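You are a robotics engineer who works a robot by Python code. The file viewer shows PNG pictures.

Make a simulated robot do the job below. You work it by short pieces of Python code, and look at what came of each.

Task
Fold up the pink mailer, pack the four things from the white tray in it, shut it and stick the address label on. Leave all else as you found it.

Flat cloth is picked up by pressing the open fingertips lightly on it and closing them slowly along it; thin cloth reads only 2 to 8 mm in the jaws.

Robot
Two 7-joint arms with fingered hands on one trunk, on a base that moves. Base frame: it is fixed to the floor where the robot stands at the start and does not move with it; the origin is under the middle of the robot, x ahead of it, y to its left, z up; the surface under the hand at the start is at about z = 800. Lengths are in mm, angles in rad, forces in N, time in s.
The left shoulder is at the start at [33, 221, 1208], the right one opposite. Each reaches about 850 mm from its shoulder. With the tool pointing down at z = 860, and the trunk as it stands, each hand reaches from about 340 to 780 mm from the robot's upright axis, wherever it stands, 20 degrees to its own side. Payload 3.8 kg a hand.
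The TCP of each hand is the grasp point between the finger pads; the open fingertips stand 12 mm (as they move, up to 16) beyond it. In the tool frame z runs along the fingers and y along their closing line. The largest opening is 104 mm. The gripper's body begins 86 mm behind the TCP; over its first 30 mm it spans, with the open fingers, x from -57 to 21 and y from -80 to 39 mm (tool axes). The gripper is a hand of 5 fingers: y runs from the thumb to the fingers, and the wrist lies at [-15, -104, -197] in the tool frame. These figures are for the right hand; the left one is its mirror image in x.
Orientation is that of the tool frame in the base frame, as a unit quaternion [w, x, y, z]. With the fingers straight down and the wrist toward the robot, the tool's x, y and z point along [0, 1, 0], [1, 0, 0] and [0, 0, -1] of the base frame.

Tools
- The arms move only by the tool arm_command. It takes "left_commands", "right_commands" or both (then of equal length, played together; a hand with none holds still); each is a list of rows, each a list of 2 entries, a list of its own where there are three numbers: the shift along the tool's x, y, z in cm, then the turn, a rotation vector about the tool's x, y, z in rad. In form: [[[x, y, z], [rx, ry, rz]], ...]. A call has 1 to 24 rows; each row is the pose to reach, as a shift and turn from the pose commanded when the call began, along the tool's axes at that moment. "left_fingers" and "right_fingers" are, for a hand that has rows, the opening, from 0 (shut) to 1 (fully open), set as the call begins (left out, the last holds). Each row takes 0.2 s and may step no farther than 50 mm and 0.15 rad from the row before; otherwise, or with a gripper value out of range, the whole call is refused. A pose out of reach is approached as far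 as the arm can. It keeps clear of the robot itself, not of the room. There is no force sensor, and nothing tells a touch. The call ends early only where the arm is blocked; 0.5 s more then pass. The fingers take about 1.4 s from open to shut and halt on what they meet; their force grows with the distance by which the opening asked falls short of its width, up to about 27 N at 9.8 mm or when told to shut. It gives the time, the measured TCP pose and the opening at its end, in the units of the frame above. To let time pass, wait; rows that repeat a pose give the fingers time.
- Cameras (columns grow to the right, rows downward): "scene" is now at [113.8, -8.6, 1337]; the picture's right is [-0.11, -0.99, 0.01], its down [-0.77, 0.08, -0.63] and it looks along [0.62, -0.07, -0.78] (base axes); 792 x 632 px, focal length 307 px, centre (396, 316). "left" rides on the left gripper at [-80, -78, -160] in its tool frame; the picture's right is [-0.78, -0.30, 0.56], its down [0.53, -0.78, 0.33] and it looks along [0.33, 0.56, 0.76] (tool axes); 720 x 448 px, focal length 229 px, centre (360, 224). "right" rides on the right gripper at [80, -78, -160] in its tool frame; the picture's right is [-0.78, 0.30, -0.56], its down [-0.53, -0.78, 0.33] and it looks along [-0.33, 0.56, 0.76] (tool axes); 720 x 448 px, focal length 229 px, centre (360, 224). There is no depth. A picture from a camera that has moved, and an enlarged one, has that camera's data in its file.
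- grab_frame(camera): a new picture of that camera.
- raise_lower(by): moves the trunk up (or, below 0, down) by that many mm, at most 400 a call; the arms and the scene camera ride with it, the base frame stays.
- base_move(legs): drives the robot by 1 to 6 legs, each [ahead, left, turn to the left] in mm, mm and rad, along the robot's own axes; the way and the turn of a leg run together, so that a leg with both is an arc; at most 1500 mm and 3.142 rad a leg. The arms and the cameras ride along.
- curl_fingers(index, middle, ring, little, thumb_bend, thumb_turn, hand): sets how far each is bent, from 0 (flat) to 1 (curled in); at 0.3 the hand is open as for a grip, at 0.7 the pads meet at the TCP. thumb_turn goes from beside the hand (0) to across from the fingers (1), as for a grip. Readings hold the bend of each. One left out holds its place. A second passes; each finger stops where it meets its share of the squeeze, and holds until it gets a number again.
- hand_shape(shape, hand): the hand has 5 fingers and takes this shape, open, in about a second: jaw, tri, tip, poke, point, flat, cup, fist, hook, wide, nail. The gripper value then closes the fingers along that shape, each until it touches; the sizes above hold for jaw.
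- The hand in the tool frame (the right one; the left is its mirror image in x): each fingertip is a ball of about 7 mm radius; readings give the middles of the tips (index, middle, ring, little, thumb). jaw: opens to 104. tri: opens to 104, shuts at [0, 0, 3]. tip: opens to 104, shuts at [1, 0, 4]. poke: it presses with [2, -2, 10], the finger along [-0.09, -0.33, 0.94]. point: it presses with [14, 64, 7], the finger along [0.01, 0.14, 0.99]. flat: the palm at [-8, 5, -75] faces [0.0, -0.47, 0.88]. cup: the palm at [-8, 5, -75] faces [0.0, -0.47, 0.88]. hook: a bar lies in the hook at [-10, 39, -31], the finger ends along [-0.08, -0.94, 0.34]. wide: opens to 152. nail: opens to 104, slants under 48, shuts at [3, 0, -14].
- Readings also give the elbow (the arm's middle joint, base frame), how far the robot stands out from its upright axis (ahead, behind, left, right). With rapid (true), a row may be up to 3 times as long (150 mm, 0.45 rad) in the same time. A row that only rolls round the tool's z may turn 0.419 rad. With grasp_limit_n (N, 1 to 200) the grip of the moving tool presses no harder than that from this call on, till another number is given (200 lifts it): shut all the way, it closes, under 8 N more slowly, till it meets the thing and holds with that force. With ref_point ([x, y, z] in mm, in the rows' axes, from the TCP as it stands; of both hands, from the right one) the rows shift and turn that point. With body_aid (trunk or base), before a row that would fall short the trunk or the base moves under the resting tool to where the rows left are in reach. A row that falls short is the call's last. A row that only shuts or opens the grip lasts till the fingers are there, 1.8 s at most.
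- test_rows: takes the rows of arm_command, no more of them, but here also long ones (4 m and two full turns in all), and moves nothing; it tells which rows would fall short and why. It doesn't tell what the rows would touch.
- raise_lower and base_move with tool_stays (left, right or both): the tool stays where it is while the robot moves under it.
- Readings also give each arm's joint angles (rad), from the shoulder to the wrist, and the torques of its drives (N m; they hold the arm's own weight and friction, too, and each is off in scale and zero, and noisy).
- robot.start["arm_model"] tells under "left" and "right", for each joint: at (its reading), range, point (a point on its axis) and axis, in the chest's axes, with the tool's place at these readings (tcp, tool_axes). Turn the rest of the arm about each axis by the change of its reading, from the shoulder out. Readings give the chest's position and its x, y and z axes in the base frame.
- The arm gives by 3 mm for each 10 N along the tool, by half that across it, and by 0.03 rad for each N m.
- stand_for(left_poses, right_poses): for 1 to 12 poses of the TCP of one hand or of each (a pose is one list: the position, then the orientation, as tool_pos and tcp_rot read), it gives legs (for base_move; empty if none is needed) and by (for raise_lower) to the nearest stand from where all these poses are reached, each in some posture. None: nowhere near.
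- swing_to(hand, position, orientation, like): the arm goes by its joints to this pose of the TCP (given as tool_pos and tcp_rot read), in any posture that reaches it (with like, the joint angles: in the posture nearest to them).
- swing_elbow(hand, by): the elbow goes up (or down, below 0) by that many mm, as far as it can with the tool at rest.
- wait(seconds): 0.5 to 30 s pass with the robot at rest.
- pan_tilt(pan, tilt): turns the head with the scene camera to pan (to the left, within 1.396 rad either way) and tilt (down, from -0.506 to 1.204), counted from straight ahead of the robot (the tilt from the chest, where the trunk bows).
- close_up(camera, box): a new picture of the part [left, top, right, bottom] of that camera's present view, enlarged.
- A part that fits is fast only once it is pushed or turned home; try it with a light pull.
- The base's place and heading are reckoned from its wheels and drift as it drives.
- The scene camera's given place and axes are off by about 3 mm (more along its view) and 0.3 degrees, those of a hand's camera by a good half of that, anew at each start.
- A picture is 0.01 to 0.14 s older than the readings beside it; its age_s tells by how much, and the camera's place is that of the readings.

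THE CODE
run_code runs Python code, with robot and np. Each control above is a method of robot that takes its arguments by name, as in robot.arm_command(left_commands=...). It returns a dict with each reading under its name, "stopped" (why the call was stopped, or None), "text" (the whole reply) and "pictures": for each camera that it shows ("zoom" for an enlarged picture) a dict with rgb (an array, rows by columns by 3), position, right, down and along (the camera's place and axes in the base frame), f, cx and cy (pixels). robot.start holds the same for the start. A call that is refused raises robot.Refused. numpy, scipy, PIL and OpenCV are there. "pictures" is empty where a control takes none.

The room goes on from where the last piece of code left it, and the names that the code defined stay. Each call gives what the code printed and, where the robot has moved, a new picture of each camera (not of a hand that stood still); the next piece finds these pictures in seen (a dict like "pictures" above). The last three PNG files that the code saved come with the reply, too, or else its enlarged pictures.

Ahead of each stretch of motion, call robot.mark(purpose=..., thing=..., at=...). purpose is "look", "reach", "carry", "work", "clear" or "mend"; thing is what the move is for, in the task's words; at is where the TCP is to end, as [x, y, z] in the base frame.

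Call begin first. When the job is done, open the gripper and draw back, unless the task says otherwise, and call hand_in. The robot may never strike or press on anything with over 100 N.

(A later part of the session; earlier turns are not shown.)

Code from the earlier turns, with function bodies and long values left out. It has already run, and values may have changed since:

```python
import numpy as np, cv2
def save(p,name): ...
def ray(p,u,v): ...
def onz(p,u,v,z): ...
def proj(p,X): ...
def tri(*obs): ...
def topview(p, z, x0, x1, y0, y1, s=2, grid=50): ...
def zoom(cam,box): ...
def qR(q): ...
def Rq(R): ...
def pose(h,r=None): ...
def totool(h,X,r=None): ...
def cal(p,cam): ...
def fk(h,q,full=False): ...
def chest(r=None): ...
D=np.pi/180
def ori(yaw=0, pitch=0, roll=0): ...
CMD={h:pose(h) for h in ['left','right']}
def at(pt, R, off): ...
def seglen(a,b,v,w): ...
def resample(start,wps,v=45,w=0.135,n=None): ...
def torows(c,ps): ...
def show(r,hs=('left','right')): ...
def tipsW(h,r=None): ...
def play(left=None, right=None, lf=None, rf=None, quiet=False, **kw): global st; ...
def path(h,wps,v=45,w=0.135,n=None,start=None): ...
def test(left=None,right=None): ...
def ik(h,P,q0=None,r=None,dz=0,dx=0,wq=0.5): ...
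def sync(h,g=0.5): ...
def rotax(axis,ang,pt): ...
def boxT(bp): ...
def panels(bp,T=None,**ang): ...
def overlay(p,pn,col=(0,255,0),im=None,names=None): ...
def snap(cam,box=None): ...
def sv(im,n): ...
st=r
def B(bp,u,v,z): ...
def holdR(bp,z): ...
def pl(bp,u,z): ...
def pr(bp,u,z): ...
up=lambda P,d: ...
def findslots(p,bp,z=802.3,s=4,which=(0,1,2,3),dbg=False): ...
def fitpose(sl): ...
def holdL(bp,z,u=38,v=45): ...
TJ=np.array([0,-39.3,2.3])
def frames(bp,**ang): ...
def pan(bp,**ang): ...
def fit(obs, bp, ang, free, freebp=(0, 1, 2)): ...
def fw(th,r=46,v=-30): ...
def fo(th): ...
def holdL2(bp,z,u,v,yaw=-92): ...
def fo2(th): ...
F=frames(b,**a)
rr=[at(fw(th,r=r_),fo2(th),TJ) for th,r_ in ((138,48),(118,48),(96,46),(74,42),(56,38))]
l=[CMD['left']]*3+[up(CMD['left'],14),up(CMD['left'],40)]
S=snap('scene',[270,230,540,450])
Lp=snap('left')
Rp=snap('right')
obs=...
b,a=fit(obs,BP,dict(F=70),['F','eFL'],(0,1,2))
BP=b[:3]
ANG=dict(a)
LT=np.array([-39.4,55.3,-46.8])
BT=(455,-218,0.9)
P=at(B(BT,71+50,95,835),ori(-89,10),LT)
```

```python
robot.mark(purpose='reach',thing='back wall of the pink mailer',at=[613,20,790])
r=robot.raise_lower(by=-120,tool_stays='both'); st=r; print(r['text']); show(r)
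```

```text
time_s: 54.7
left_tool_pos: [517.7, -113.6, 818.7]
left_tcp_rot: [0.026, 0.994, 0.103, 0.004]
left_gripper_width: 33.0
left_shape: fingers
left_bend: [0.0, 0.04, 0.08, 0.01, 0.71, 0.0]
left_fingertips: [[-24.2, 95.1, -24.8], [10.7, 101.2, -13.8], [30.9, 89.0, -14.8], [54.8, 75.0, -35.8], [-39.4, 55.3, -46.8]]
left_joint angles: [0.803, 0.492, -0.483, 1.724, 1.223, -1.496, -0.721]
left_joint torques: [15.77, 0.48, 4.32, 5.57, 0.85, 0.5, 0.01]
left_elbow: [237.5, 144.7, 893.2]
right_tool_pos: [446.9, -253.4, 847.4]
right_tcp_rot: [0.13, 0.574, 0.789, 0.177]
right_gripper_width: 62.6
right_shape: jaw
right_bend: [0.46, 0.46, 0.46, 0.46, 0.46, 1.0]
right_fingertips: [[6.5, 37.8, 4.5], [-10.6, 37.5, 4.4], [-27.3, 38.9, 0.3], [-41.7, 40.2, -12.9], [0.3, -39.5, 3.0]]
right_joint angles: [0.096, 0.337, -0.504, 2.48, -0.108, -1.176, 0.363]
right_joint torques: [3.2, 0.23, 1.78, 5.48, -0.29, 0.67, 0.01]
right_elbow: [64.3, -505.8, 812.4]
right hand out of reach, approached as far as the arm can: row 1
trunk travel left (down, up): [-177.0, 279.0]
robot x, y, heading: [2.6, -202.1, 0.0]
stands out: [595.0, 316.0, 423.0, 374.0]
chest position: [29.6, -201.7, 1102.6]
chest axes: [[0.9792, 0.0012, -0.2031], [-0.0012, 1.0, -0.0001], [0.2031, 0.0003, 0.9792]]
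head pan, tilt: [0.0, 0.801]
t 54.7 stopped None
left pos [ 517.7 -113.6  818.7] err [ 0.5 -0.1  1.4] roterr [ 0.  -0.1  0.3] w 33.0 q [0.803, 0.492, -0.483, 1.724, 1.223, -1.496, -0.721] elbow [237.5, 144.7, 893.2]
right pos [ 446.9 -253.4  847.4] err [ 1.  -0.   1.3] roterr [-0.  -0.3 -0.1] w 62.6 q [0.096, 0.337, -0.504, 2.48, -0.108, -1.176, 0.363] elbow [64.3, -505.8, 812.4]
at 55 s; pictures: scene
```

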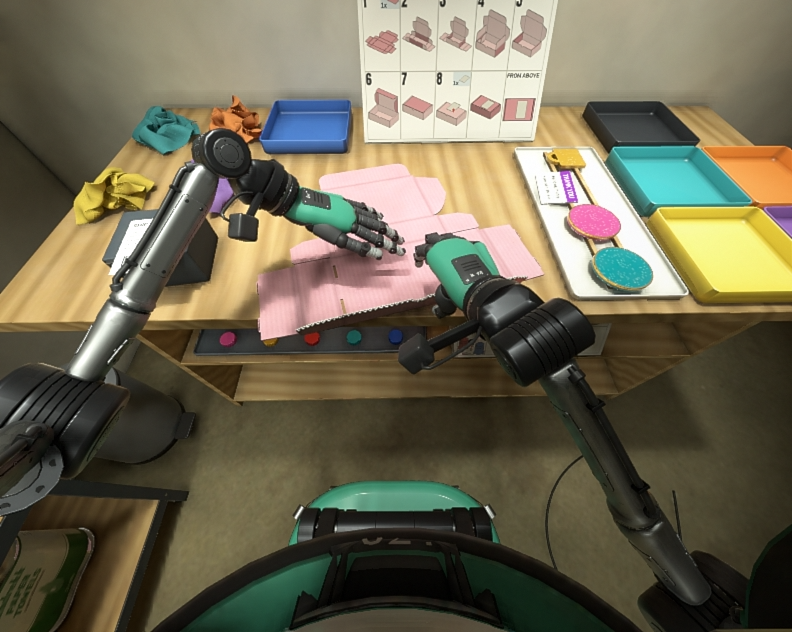

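```python
sync('left');sync('right')
S=snap('scene',[240,150,560,360]); sv(overlay(S,pan(BP,**ANG)),'t1.png')
def tableedge(y): return 420.5-0.0157*(y+220)
def tiltT(bp,deg):
    # blank pose tipped about the table's edge (front down, back up)
    ax=np.array([-np.sin(0.9*D),np.cos(0.9*D),0]); pt=[tableedge(bp[1]),bp[1],800]
    return rotax(-ax,deg,pt)@boxT((bp[0],bp[1],bp[2],802.3))
def X(T,u,v,w): return (T@np.array([u,v,w,1.]))[:3]
BT=(455,-218,0.9)
def pinchF(bp,tilt=0,pitch=12): return (X(tiltT(bp,tilt),-82.3,70,28),ori(bp[2],pitch))
rr=path('right',[pinchF(BP,0,14)])
rr2=[pinchF(tuple(np.array(BP)+(np.array(BT)-np.array(BP))*s),0,14-6*s) for s in (0.08,0.25,0.5,0.75,0.92,1)]
rr3=[pinchF(BT,t,8+t*0.5) for t in (4,10,16,20)]
test(None,rr+rr2+rr3)
for P in (rr[-1],rr2[-1],rr3[-1]):
    q,e,pts=ik('right',P); print(P[0].round(0),q.round(2),round(e,1),pts[3].round(0),pts[5].round(0))
T=tiltT(BT,20); print(X(T,71,0,0),X(T,322,0,0),X(T,-71,0,0))
```

```text
every row is in reach
right fingertips at the last pose, as now bent (base frame): [[400.0, -143.0, 820.0], [401.0, -160.0, 820.0], [401.0, -176.0, 824.0], [399.0, -191.0, 837.0], [327.0, -150.0, 797.0]]
[ 408. -165.  830.] [ 0.2   0.04 -0.81  2.33 -0.4  -1.49  0.42] 0.0 [  88. -414.  802.] [ 268. -219.  996.]
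[ 372. -149.  830.] [ 0.17 -0.12 -0.95  2.26 -0.7  -1.72  0.58] 0.0 [  76. -365.  807.] [ 241. -166. 1011.]
[ 364. -149.  812.] [ 0.04  0.   -1.03  2.27 -0.88 -1.49  0.71] 0.0 [  36. -398.  804.] [ 204. -167.  967.]
[ 518.8414115  -216.99709897  838.25370056] [ 754.6751615  -213.29232637  924.10075653] [ 385.42152106 -219.09302609  789.6868402 ]
at 55 s; pictures: scene, t1.png
```

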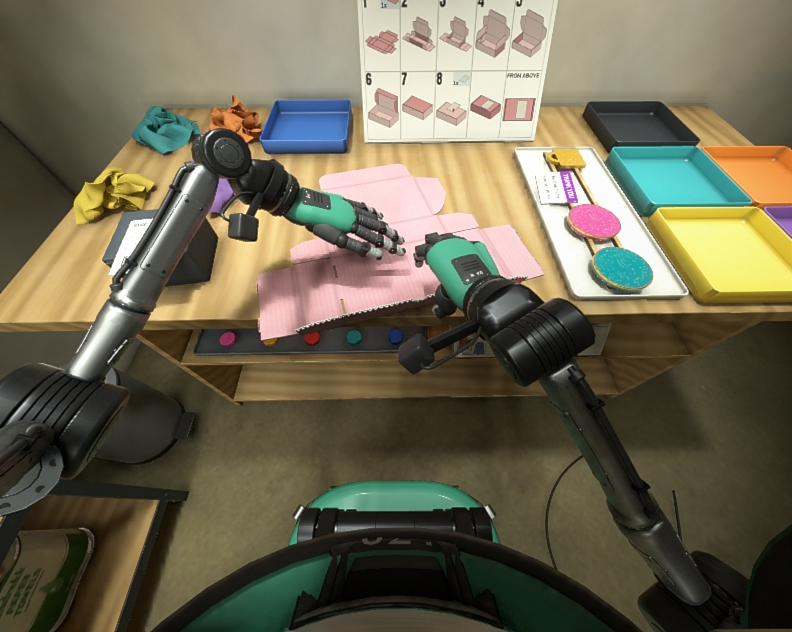

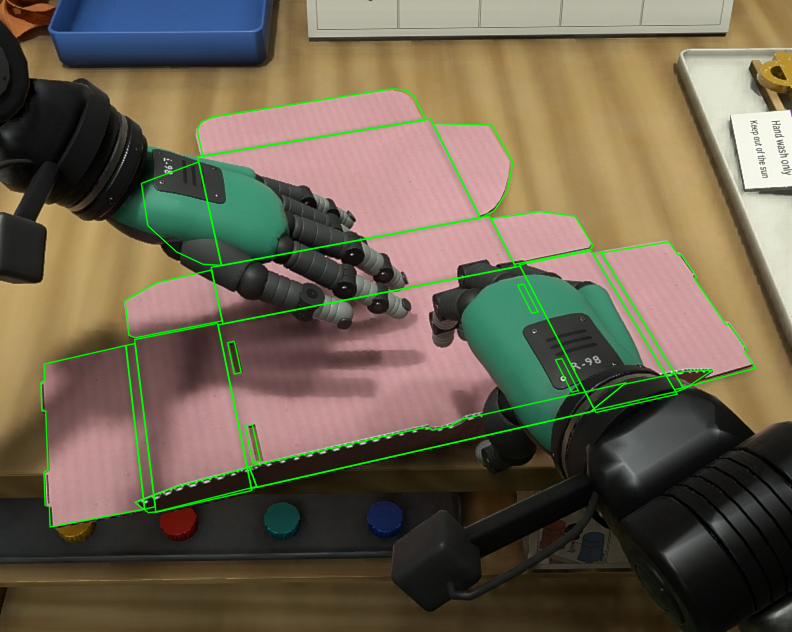

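```python
LM0=np.array([11.4,105.9,-19.3])
WL=at([612,-12,830],ori(-89,4),LM0)
robot.mark(purpose='reach',thing='front wall of the pink mailer',at=list(pinchF(BP,0,14)[0]))
l=path('left',[at([570,-120,862],ori(-82,2),LM0),WL],n=7)
rr=path('right',[(np.array([432,-240,840.]),ori(15,20)),pinchF(BP,0,14)],n=7)
r=play(l,rr,lf=1.0,rf=0.45)
r=play(None,[CMD['right']],rf=0.0,grasp_limit_n=18)
print(r['right_fingertips'],r['left_fingertips'])
robot.mark(purpose='carry',thing='pink mailer',at=list(rr2[-1][0]))
r=play(None,rr2)
S=snap('scene',[240,150,560,400]); sv(overlay(S,pan(BT,**ANG)),'t1.png')
```

```text
t 56.6 stopped None
left pos [598.   93.4 802.4] err [-0.8  1.3 -1. ] roterr [-0.4  0.5 -0.3] w 0.0 q [1.141, 0.565, -0.421, 0.876, 1.405, -1.728, -1.518] elbow [288.3, 165.9, 965.4]
right pos [ 406.5 -165.6  829.8] err [-1.  -0.3 -0.5] roterr [-0.3 -0.  -0.3] w 47.1 q [0.377, 0.199, -0.904, 2.33, -0.29, -1.574, 0.62] elbow [136.8, -455.6, 810.8]
t 58.9 stopped None
right pos [ 406.6 -165.9  829.9] err [-0.9 -0.6 -0.4] roterr [-0.2  0.  -0.1] w 0.2 q [0.377, 0.201, -0.902, 2.332, -0.286, -1.571, 0.618] elbow [136.4, -456.5, 811.7]
[[7.3, 2.7, 3.7], [-11.2, 3.8, 1.9], [-28.2, 3.2, 0.9], [-42.3, 2.0, -12.4], [0.6, -8.9, 3.6]] [[-11.7, 93.6, -21.5], [10.6, 105.7, -19.6], [32.1, 98.4, -23.4], [54.8, 75.0, -35.8], [-39.4, 55.3, -46.8]]
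t 60.5 stopped None
right pos [ 370.1 -150.4  830.2] err [-1.5 -1.1 -0.1] roterr [-0.3 -0.   0.1] w 0.0 q [0.396, 0.035, -1.04, 2.264, -0.506, -1.862, 0.785] elbow [137.3, -407.4, 811.3]
at 60 s; pictures: scene, right, left, t1.png
```

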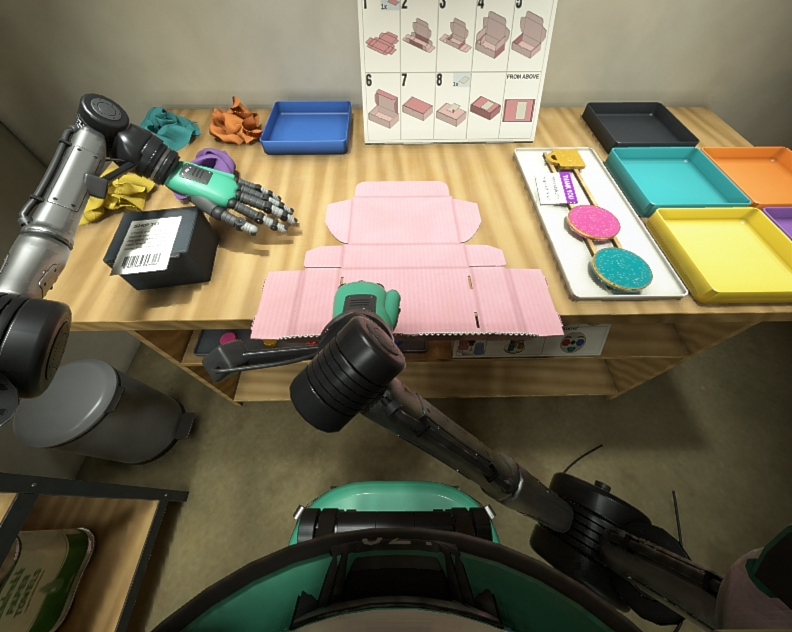

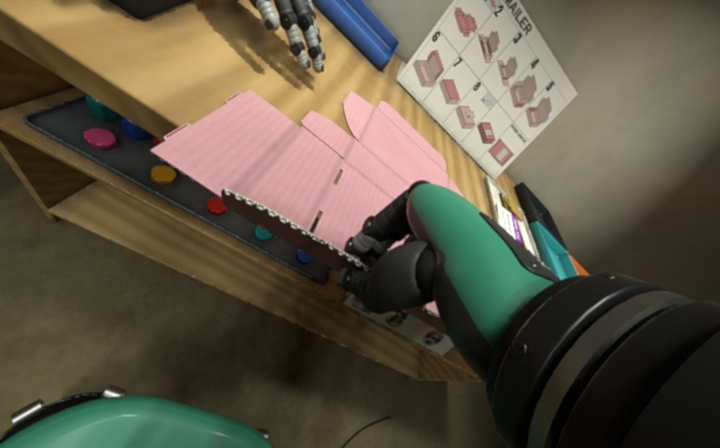

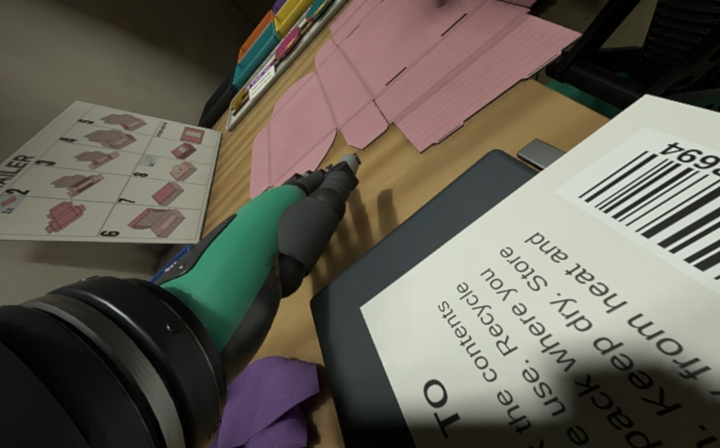

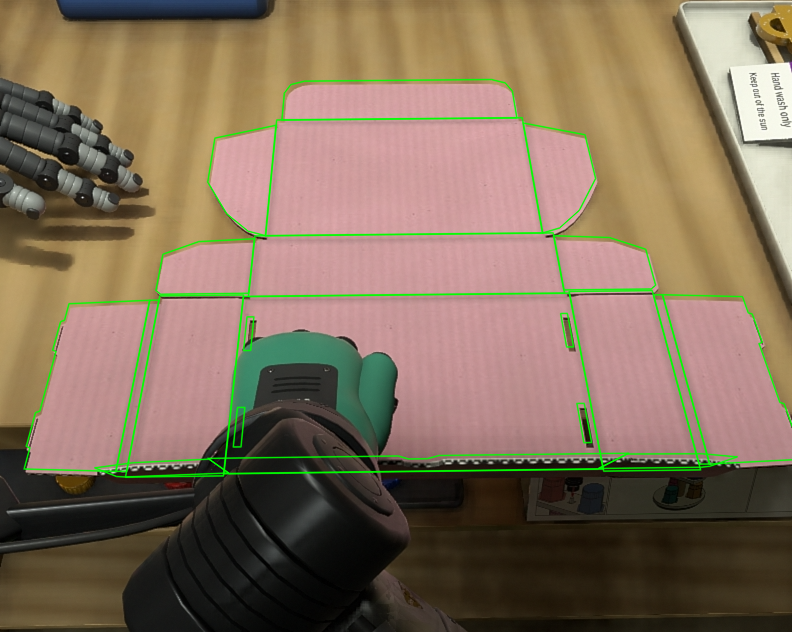

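```python
DISP_L=snap('left')
BP=(453.6,-219.0,0.8)
robot.mark(purpose='work',thing='back wall of the pink mailer',at=list(rr3[-1][0]))
r=play(None,rr3)
T=tiltT(BP,20)
S=snap('scene',[200,100,580,400]); Lp=snap('left'); Rp=snap('right')
sv(overlay(S,panels(BP,T=T,**ANG)),'t1.png'); sv(overlay(Lp,panels(BP,T=T,**ANG)),'t2.png')
```

```text
t 61.7 stopped None
right pos [ 363.2 -149.4  812.8] err [-0.9  0.   0.7] roterr [-0.2  0.1  0.1] w 0.0 q [0.351, 0.162, -1.171, 2.279, -0.675, -1.71, 0.925] elbow [120.9, -440.5, 805.4]
at 62 s; pictures: scene, right, t1.png, t2.png
```

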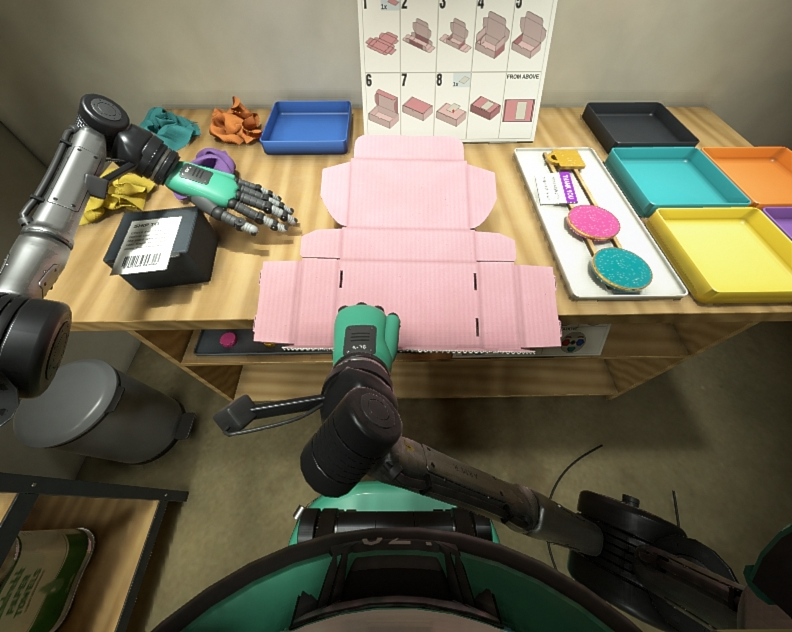

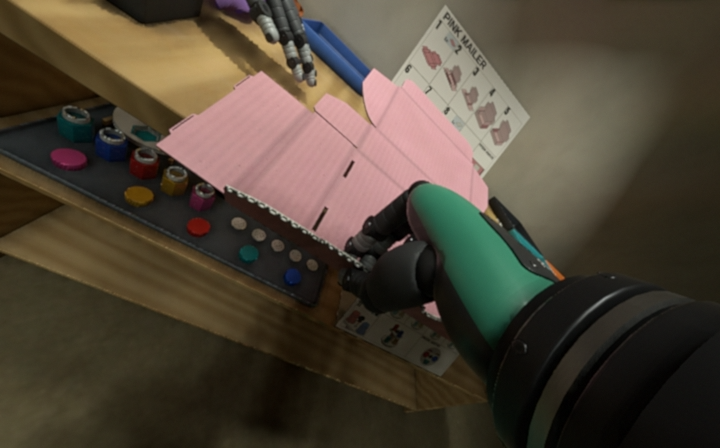

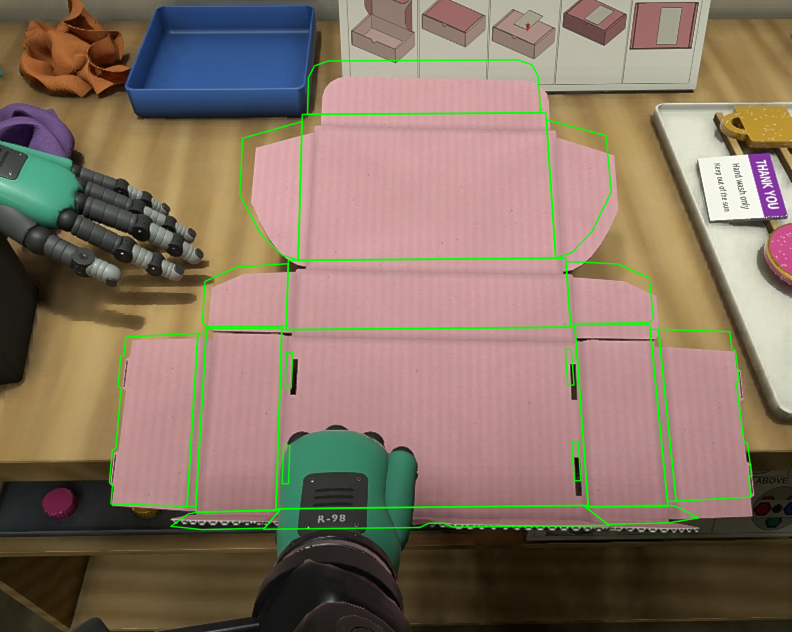

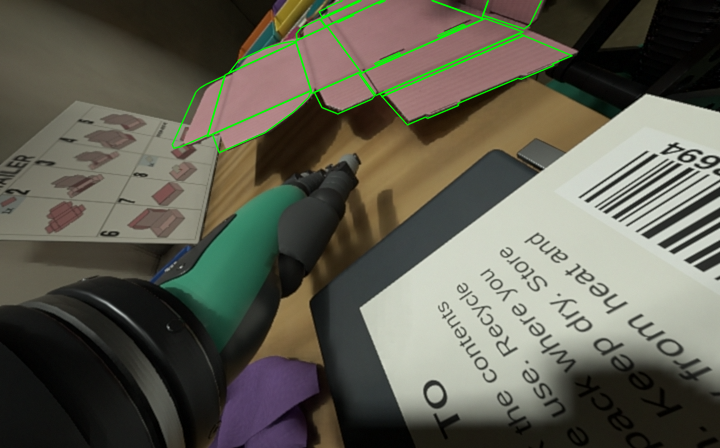

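```python
obs=[(S,255,148,'dL',245,154.5),(S,615,155,'dR',245,-154.5),(S,294,377,'floor',37.6,109.5),(S,574,381,'floor',37.6,-109.5),(S,577,476,'floor',-37.6,-109.5),(S,735,351,'iR',66,-238.5),(S,127,341,'iL',66,238.5),(S,114,505,'iL',-66,238.5),(S,750,517,'iR',-66,-238.5),
 (Lp,410,122,'iL',66,238.5),(Lp,578,52,'iL',-66,238.5),(Lp,220,151,'dL',245,154.5),(Lp,337,112,'eBL',113,179),(Rp,262,71,'iL',66,238.5),(Rp,157,144,'iL',-66,238.5)]
b,a=fit(obs,(453,-219,0,814,0,-19),ANG,['B'],(0,1,2,3,4,5))
F=frames(b,**a); print(X(F['floor'],71,95,0),X(F['B'],131,95,0),X(F['lid'],191,154,0),X(F['floor'],-71,70,0))
PI_=at([574,-124,829],ori(-89.5,10),LT)
l=path('left',[at([622,-45,815],ori(-89.5,6),LM0),at([624,-95,812],ori(-89.5,10),LM0),PI_],v=32)
test(l)
robot.mark(purpose='reach',thing='back wall of the pink mailer',at=list(PI_[0]))
r=play(l,None)
print(tipsW('left').round(1))
S=snap('scene',[200,100,580,400]); sv(overlay(S,pan(b,**a)),'t1.png')
```

```text
bp [ 442.6 -220.    -0.9  810.8    0.9  -19.3] {'B': -1.0} res [1.9 1.1 2.3 1.2 0.6 0.5 2.1 4.4 1.7 1.5 0.9 8.1 3.8 0.9 0.9]
[ 510.73310894 -126.08635255  835.56809871] [ 567.71302101 -127.00340546  854.34171408] [625.36117862 -68.93041475 873.96867704] [ 376.42876952 -148.88579966  788.32902987]
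every row is in reach
left fingertips at the last pose, as now bent (base frame): [[601.0, -167.0, 810.0], [624.0, -179.0, 810.0], [645.0, -170.0, 813.0], [668.0, -145.0, 821.0], [573.0, -125.0, 829.0]]
t 63.5 stopped None
left pos [613.  -77.3 773.5] err [0.  0.  0.2] roterr [ 0.1  0.3 -0.2] w 0.0 q [1.08, 0.309, -0.459, 0.935, 1.351, -1.539, -1.363] elbow [301.1, 96.9, 934.9]
[[ 601.7 -165.8  811.3]
 [ 624.3 -178.   810.9]
 [ 645.8 -170.   813.3]
 [ 668.4 -144.7  821.4]
 [ 574.1 -124.   829.3]]
at 64 s; pictures: scene, left, t1.png
```

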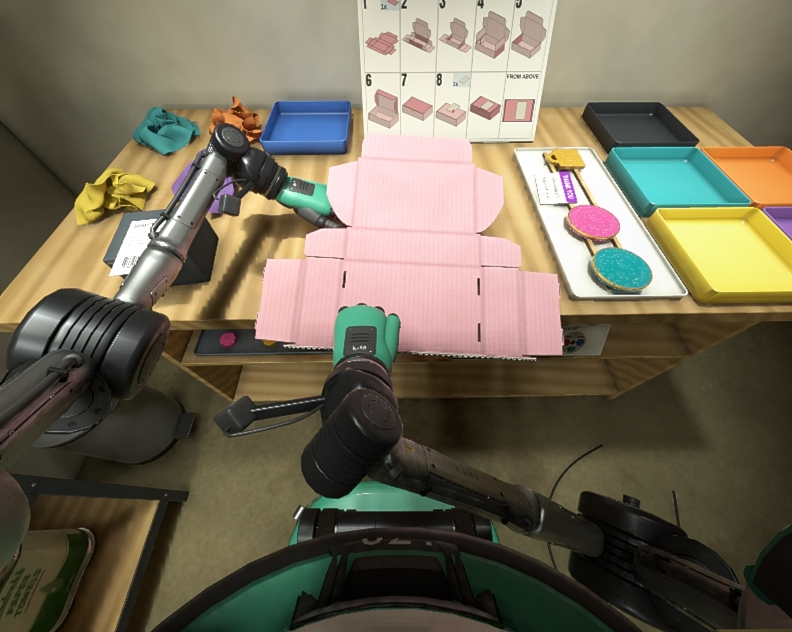

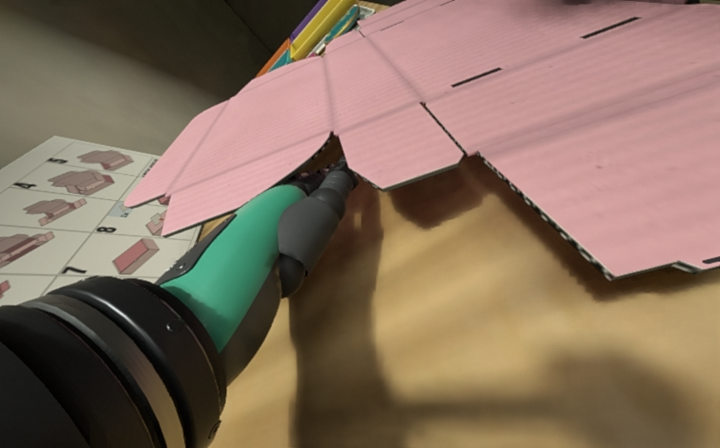

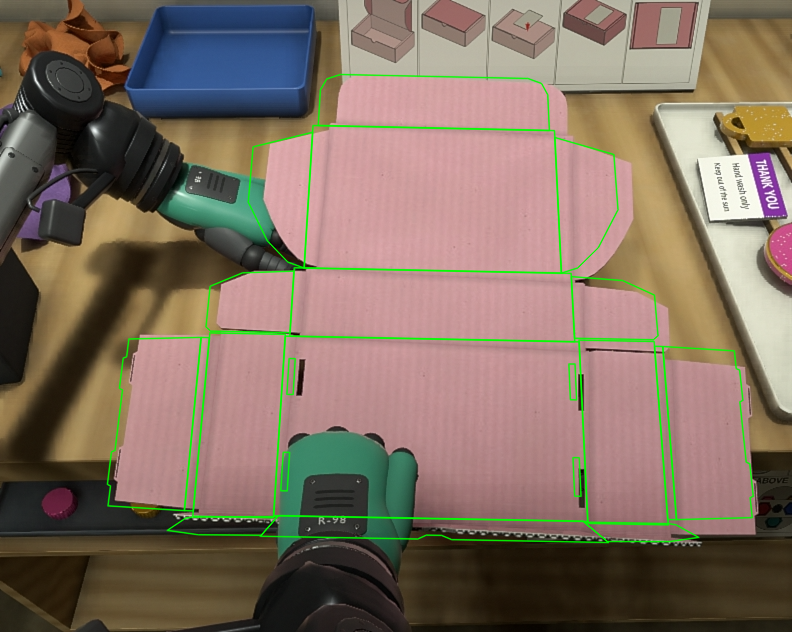

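```python
robot.mark(purpose='work',thing='back wall of the pink mailer',at=[379,-149,806])
r=robot.curl_fingers(index=0.12,middle=0.085,ring=0.12,little=0.1,hand='right'); st=r
print(r['right_fingertips'],r['right_bend'])
S=snap('scene',[200,100,580,400]); Lp=snap('left'); Rp=snap('right')
sv(overlay(S,pan(b,**a)),'t1.png')
```

```text
[[4.4, 29.0, 7.9], [-11.3, 35.7, 10.3], [-27.9, 35.5, 7.2], [-47.1, 32.4, -10.4], [-0.6, -10.7, 3.3]] [0.49, 0.45, 0.45, 0.5, 0.68, 1.0]
at 65 s; pictures: scene, right, t1.png
```

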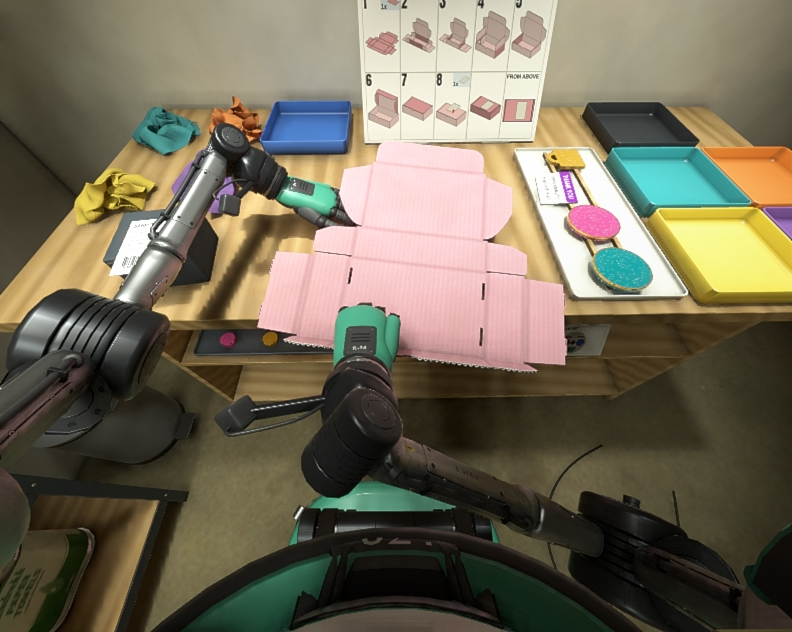

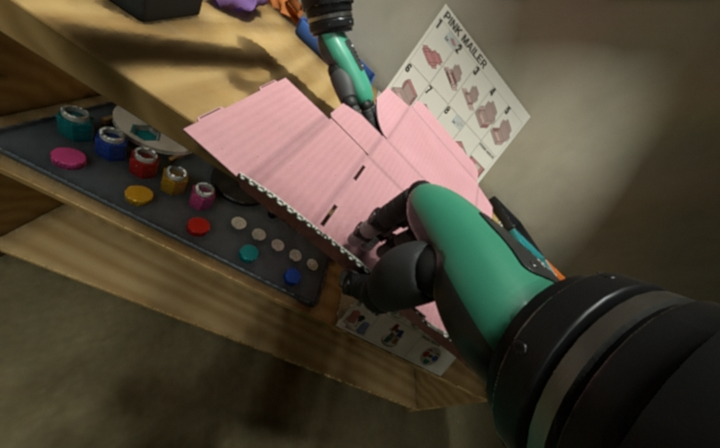

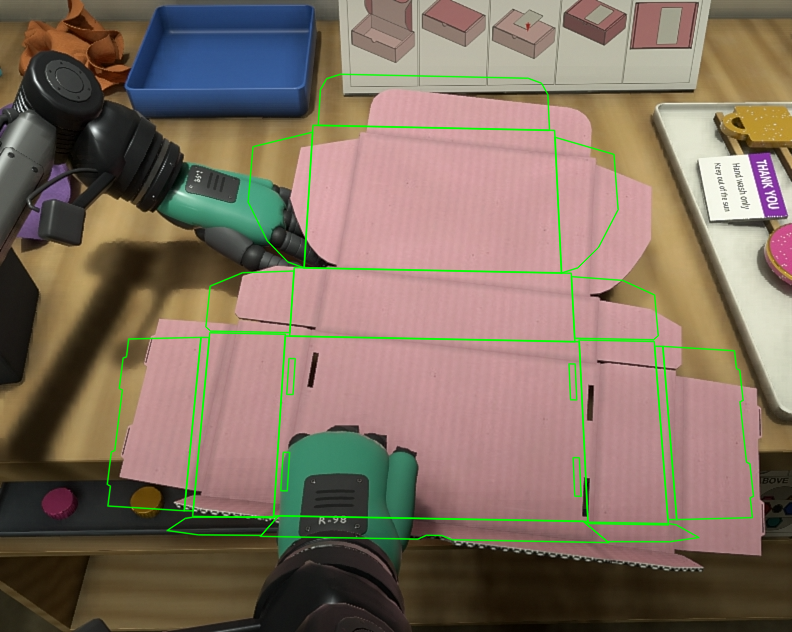

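```python
g=robot.grab_frame(camera='left'); print(g.keys(),g['text'])
Lp=snap('left')
obs=[(S,300,148,'dL',245,154.5),(S,651,186,'dR',245,-154.5),(S,313,369,'floor',37.6,109.5),(S,590,402,'floor',37.6,-109.5),(S,586,497,'floor',-37.6,-109.5),(S,757,390,'iR',66,-238.5),(S,160,320,'iL',66,238.5),(S,120,477,'iL',-66,238.5),(S,761,555,'iR',-66,-238.5),
 (Rp,281,79,'iL',66,238.5),(Rp,183,129,'iL',-66,238.5),(Rp,359,173,'floor',37.6,109.5),(Rp,328,214,'floor',-37.6,109.5),(Rp,237,177,'eFL',-113,179),(S,702,569,'eFR',-113,-179)]
b,a=fit(obs,b,a,['B','F'],(0,1,2,3,4,5))
F=frames(b,**a); Ti=np.linalg.inv(F['floor'])
print('right tips in floor frame',np.array([X(Ti,*t) for t in tipsW('right')]).round(1))
print('left tips in floor frame',np.array([X(Ti,*t) for t in tipsW('left')]).round(1))
print(X(F['floor'],71,95,0),X(F['floor'],-71,70,0),X(F['floor'],-71,-112,0),X(F['floor'],-68,-238,0),X(F['floor'],68,-238,0))
sv(overlay(Lp,pan(b,**a)),'t2.png'); sv(snap('right',[300,170,440,320])['rgb'],'z1.png')
```

```text
dict_keys(['stopped', 'text', 'taken', 'pictures']) taken
bp [ 440.1 -230.    -7.2  806.5    2.3  -16.5] {'B': -0.8, 'F': 65.9} res [0.8 0.4 1.6 0.4 0.6 2.  1.  0.9 0.7 5.4 3.2 0.7 1.2 1.  1.9]
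right tips in floor frame [[-52.9  78.6  19.3]
 [-44.1  64.   17. ]
 [-42.   47.5  20.2]
 [-42.8  28.1  37.7]
 [-91.6  68.2  23.2]]
left tips in floor frame [[147.8  82.6 -44.7]
 [170.4  73.  -48.9]
 [190.5  83.4 -52.8]
 [211.2 111.5 -51.7]
 [121.3 121.7 -17.1]]
[ 518.41600572 -144.17272495  830.33923461] [ 380.51673138 -151.94484504  788.95826935] [ 359.80569982 -332.62702075  781.95794426] [ 348.32055433 -458.0748258   777.96549595] [ 477.66838482 -474.40139602  816.67701688]
at 65 s; pictures: t2.png, z1.png
```

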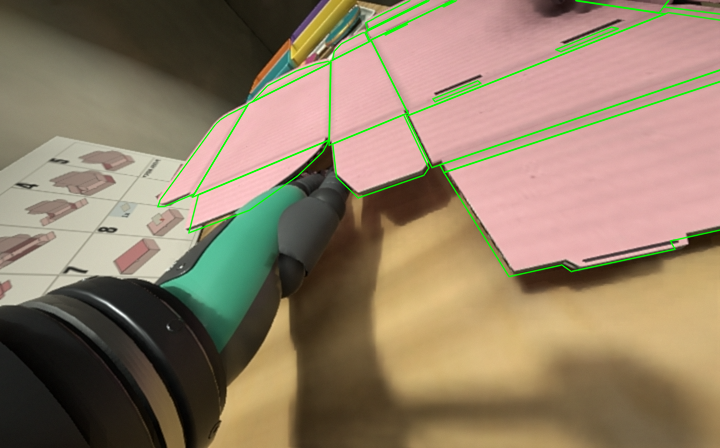

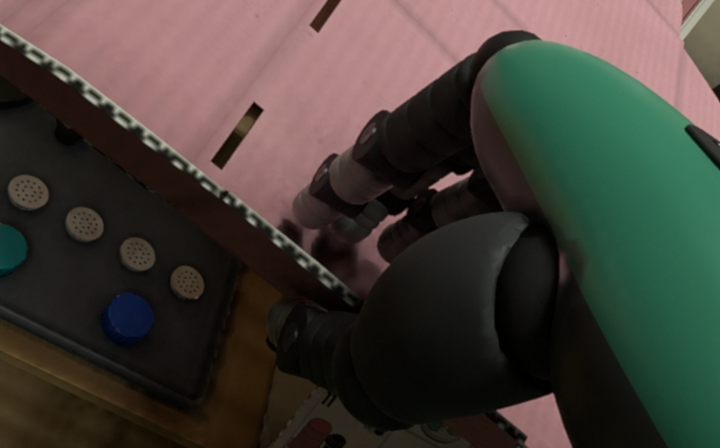

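```python
Z=snap('right',[300,170,440,320]); print(proj(Z,tipsW('right')).round(0)); print(r['text'])
```

```text
[[319. 204.]
 [359. 214.]
 [402. 237.]
 [480. 262.]
 [298. 325.]]
time_s: 64.8
left_tool_pos: [613.1, -77.1, 773.4]
left_tcp_rot: [0.087, 0.996, 0.003, -0.002]
left_gripper_width: 0.0
left_shape: flat
left_bend: [0.02, 0.0, 0.0, 0.01, 0.71, 0.0]
left_fingertips: [[-10.9, 93.2, -19.6], [10.6, 105.7, -19.6], [32.1, 98.4, -23.4], [54.8, 75.0, -35.8], [-39.4, 55.3, -46.8]]
left_joint angles: [1.079, 0.309, -0.459, 0.935, 1.353, -1.539, -1.365]
left_joint torques: [21.36, 0.55, 3.21, 6.93, 1.38, 0.06, 0.06]
left_elbow: [301.1, 96.9, 934.9]
right_tool_pos: [363.2, -150.6, 811.6]
right_tcp_rot: [0.109, 0.692, 0.705, 0.109]
right_gripper_width: 25.4
right_shape: fingers
right_bend: [0.49, 0.45, 0.45, 0.5, 0.68, 1.0]
right_fingertips: [[4.4, 29.0, 7.9], [-11.3, 35.7, 10.3], [-27.9, 35.5, 7.2], [-47.1, 32.4, -10.4], [-0.6, -10.7, 3.3]]
right_joint angles: [0.347, 0.166, -1.173, 2.279, -0.677, -1.709, 0.929]
right_joint torques: [3.45, -3.96, 1.69, 5.36, -0.8, 0.34, -0.02]
right_elbow: [123.9, -443.3, 806.5]
trunk travel left (down, up): [-177.0, 279.0]
robot x, y, heading: [2.7, -202.1, 0.0]
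stands out: [676.0, 316.0, 366.0, 319.0]
chest position: [29.8, -201.3, 1100.9]
chest axes: [[0.9793, 0.0012, -0.2023], [-0.0012, 1.0, -0.0001], [0.2023, 0.0003, 0.9793]]
head pan, tilt: [0.0, 0.799]
at 65 s; pictures: 153_zoom.png
```

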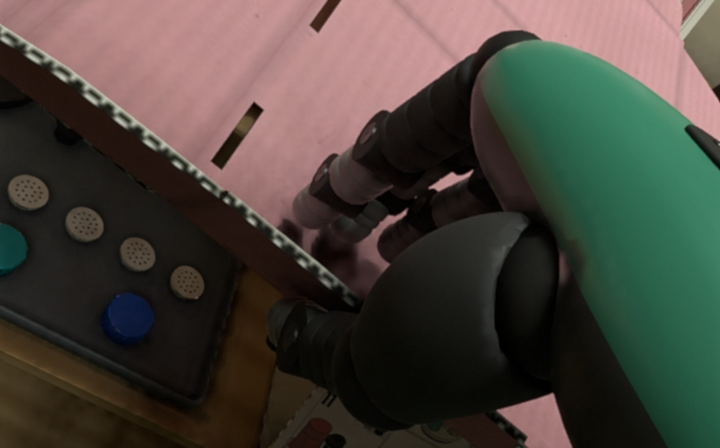

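```python
r=robot.curl_fingers(index=0.12,middle=0.085,ring=0.12,little=0.1,hand='right'); st=r
print(r['time_s'],r['right_fingertips'],r['right_bend'])
S=snap('scene',[200,100,580,400]); Lp=snap('left'); Rp=snap('right')
sv(overlay(S,pan(b,**a)),'t1.png')
```

```text
66.1 [[7.3, 48.5, 6.2], [-11.4, 81.1, -0.8], [-30.2, 75.0, -4.8], [-47.2, 62.2, -22.0], [-0.1, -9.6, 3.0]] [0.36, 0.17, 0.18, 0.23, 0.69, 1.0]
at 66 s; pictures: scene, right, t1.png
```

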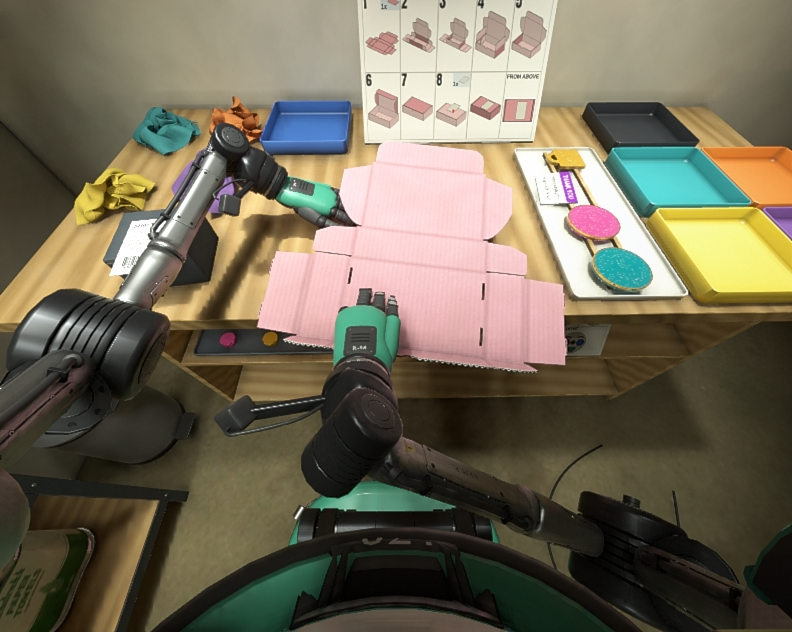

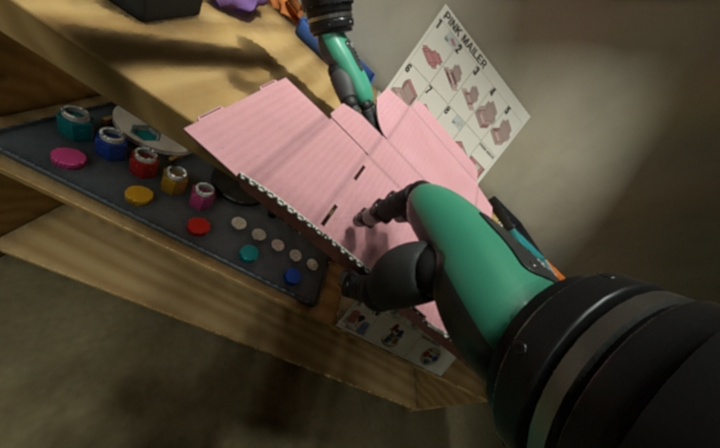

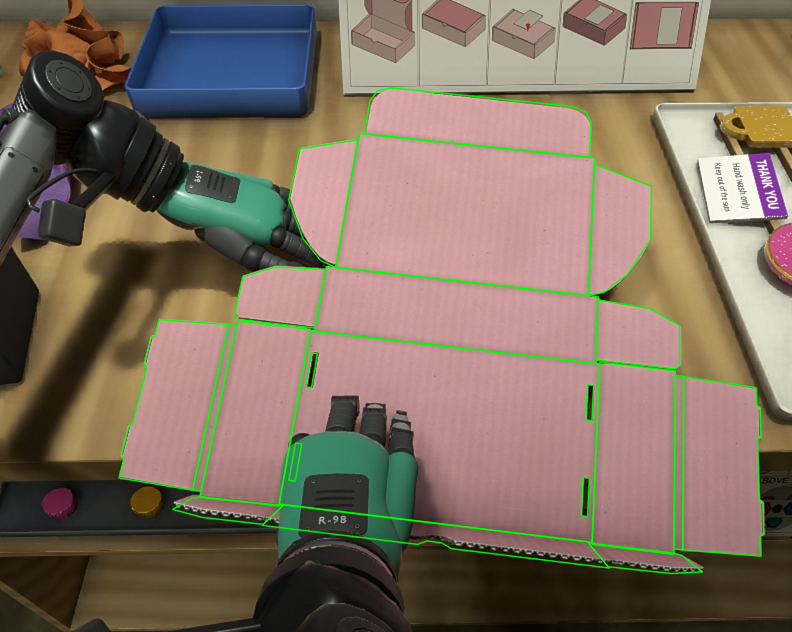

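```python
r=robot.curl_fingers(index=0.12,middle=0.085,ring=0.12,little=0.1,hand='right'); st=r
print(r['time_s'],r['right_fingertips'],r['right_bend'])
Tt=frames(b,**a)['floor']
def untilt(T,s):
    n=T[:3,2]; ax=np.array([-np.sin(0.9*D),np.cos(0.9*D),0]); ang=np.arccos(n[2])/D
    return rotax(ax,ang*s,[tableedge(-220),-220,800])@T
Tf=untilt(Tt,1); print(Tf.round(3),np.arctan2(Tf[1,0],Tf[0,0])/D)
```

```text
67.4 [[8.4, 72.0, -4.0], [-11.8, 95.0, -9.2], [-30.6, 83.3, -11.6], [-49.1, 69.8, -28.6], [-0.8, -9.9, 3.4]] [0.19, 0.08, 0.12, 0.11, 0.76, 1.0]
[[ 9.93000e-01  1.19000e-01 -0.00000e+00  4.41120e+02]
 [-1.19000e-01  9.93000e-01  0.00000e+00 -2.29945e+02]
 [ 0.00000e+00 -0.00000e+00  1.00000e+00  8.00625e+02]
 [ 0.00000e+00  0.00000e+00  0.00000e+00  1.00000e+00]] -6.85703118538768
at 67 s; pictures: scene, right
```

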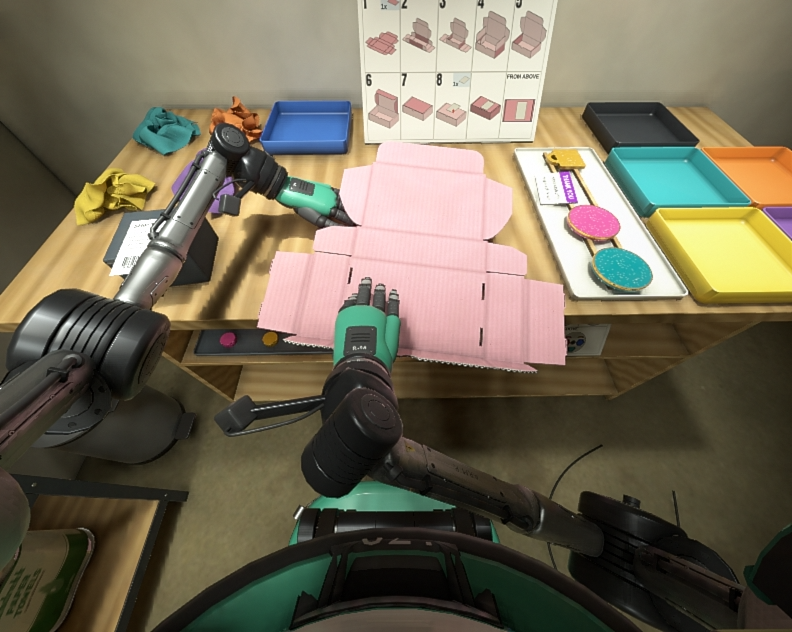

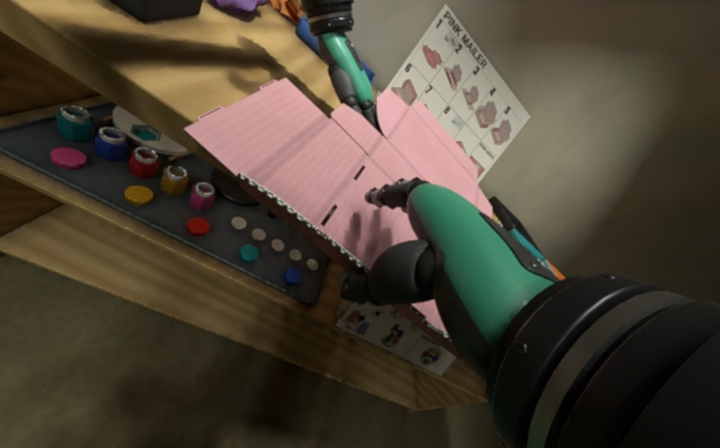

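```python
RTH=np.array([-0.8,-9.9,3.4]); RMID=np.array([-11.8,95,-9.2])
def holdT(T,w,pitch=-7,u=-84.5,v=68):
    R=T[:3,:3]@ori(4,pitch); return at(X(T,u,v,w),R,RTH)
Tt=frames(b,**a)['floor']; Tt[2,3]+=1.5
rr=[holdT(Tt,15,-3,-89),holdT(Tt,9,-6,-86.5)]+[holdT(untilt(Tt,s),7.5,-7,-85.5) for s in (0.2,0.45,0.7,0.9,1)]
Tf=untilt(Tt,1)
P=rr[-1]; print(P[0]+P[1]@RMID, P[0]+P[1]@np.array([8.4,72,-4]))
Pp=at(X(Tf,-85.5,68,3),Tf[:3,:3]@ori(4,-11),RTH); print(Pp[0]+Pp[1]@RMID)
test(None,rr+[Pp])
q,e,pts=ik('right',Pp); print(q.round(2),e,pts[3].round(),pts[5].round())
```

```text
[ 469.75470649 -168.46684744  809.26403208] [ 447.32844683 -147.12326154  806.89882205]
[ 469.4783482  -168.45686504  797.39467843]
every row is in reach
right fingertips at the last pose, as now bent (base frame): [[446.0, -148.0, 796.0], [468.0, -168.0, 797.0], [457.0, -188.0, 802.0], [446.0, -206.0, 821.0], [363.0, -153.0, 805.0]]
[ 0.38 -0.15 -0.82  2.1  -0.35 -2.01  0.68] 0.0012716770401865903 [ 139. -357.  816.] [ 310. -164. 1020.]
at 67 s; pictures: scene
```

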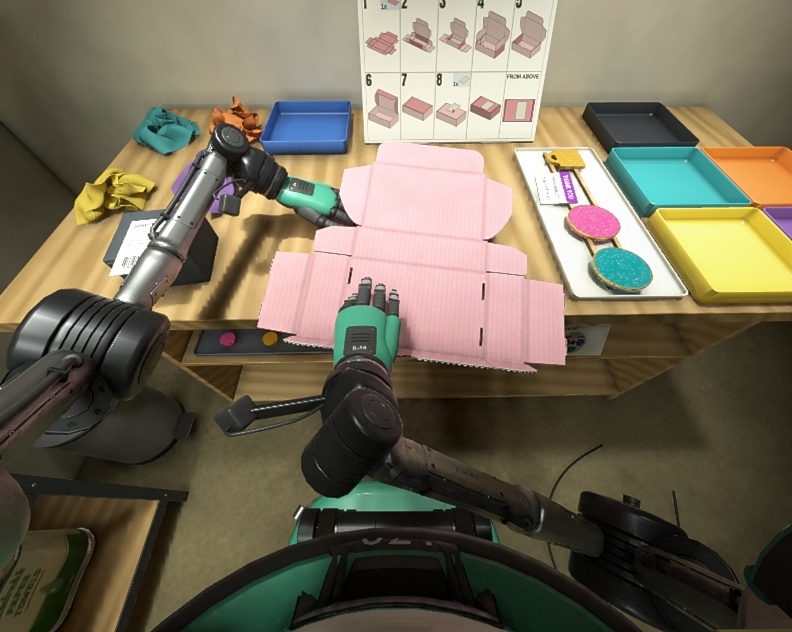

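```python
rr=[holdT(Tt,15,-2,-89),holdT(Tt,7,-4,-86.5)]+[holdT(untilt(Tt,s),4,-5,-85.5) for s in (0.2,0.45,0.7,0.9,1)]
rr+=[holdT(Tf,-3,-5.5,-85),holdT(Tf,-8,-6,-85)]
print(rr[-1][0]+rr[-1][1]@RMID)
l=[CMD['left']]*2+path('left',[at([580,-127,826],ori(-91,12),LT)],n=5)
r=play(l,rr)
print(tipsW('right').round(1),r['right_bend'],tipsW('left').round(1))
S=snap('scene',[200,60,580,400]); Lp=snap('left'); Rp=snap('right')
BP=(441.3,-230,-6.9)
sv(overlay(S,pan(BP,F=75,B=33)),'t1.png'); sv(overlay(Lp,pan(BP,F=75,B=33)),'t2.png')
```

```text
[ 470.23997102 -168.53036966  795.60800685]
t 69.7 stopped None
left pos [618.4 -83.3 767.6] err [-1.8  0.  -1.1] roterr [ 0.2 -0.2 -0.1] w 0.0 q [1.117, 0.272, -0.456, 0.826, 1.365, -1.534, -1.449] elbow [307.6, 90.3, 941.1]
right pos [ 372.8 -151.3  805.9] err [-2.7  0.7  9.5] roterr [ 0.3 -2.9  0.1] w 77.8 q [0.44, -0.007, -0.944, 2.157, -0.326, -1.951, 0.838] elbow [152.1, -396.5, 815.1]
[[ 453.9 -147.2  810.3]
 [ 471.2 -168.   812.5]
 [ 456.9 -185.8  813.3]
 [ 443.2 -204.   831.1]
 [ 362.7 -151.6  803. ]] [0.13, 0.06, 0.11, 0.1, 0.84, 1.0] [[ 605.7 -169.   807.7]
 [ 627.2 -183.6  809.2]
 [ 648.5 -175.4  810.8]
 [ 671.7 -150.4  818.2]
 [ 577.6 -129.1  824.5]]
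at 70 s; pictures: scene, right, left, t1.png, t2.png
```

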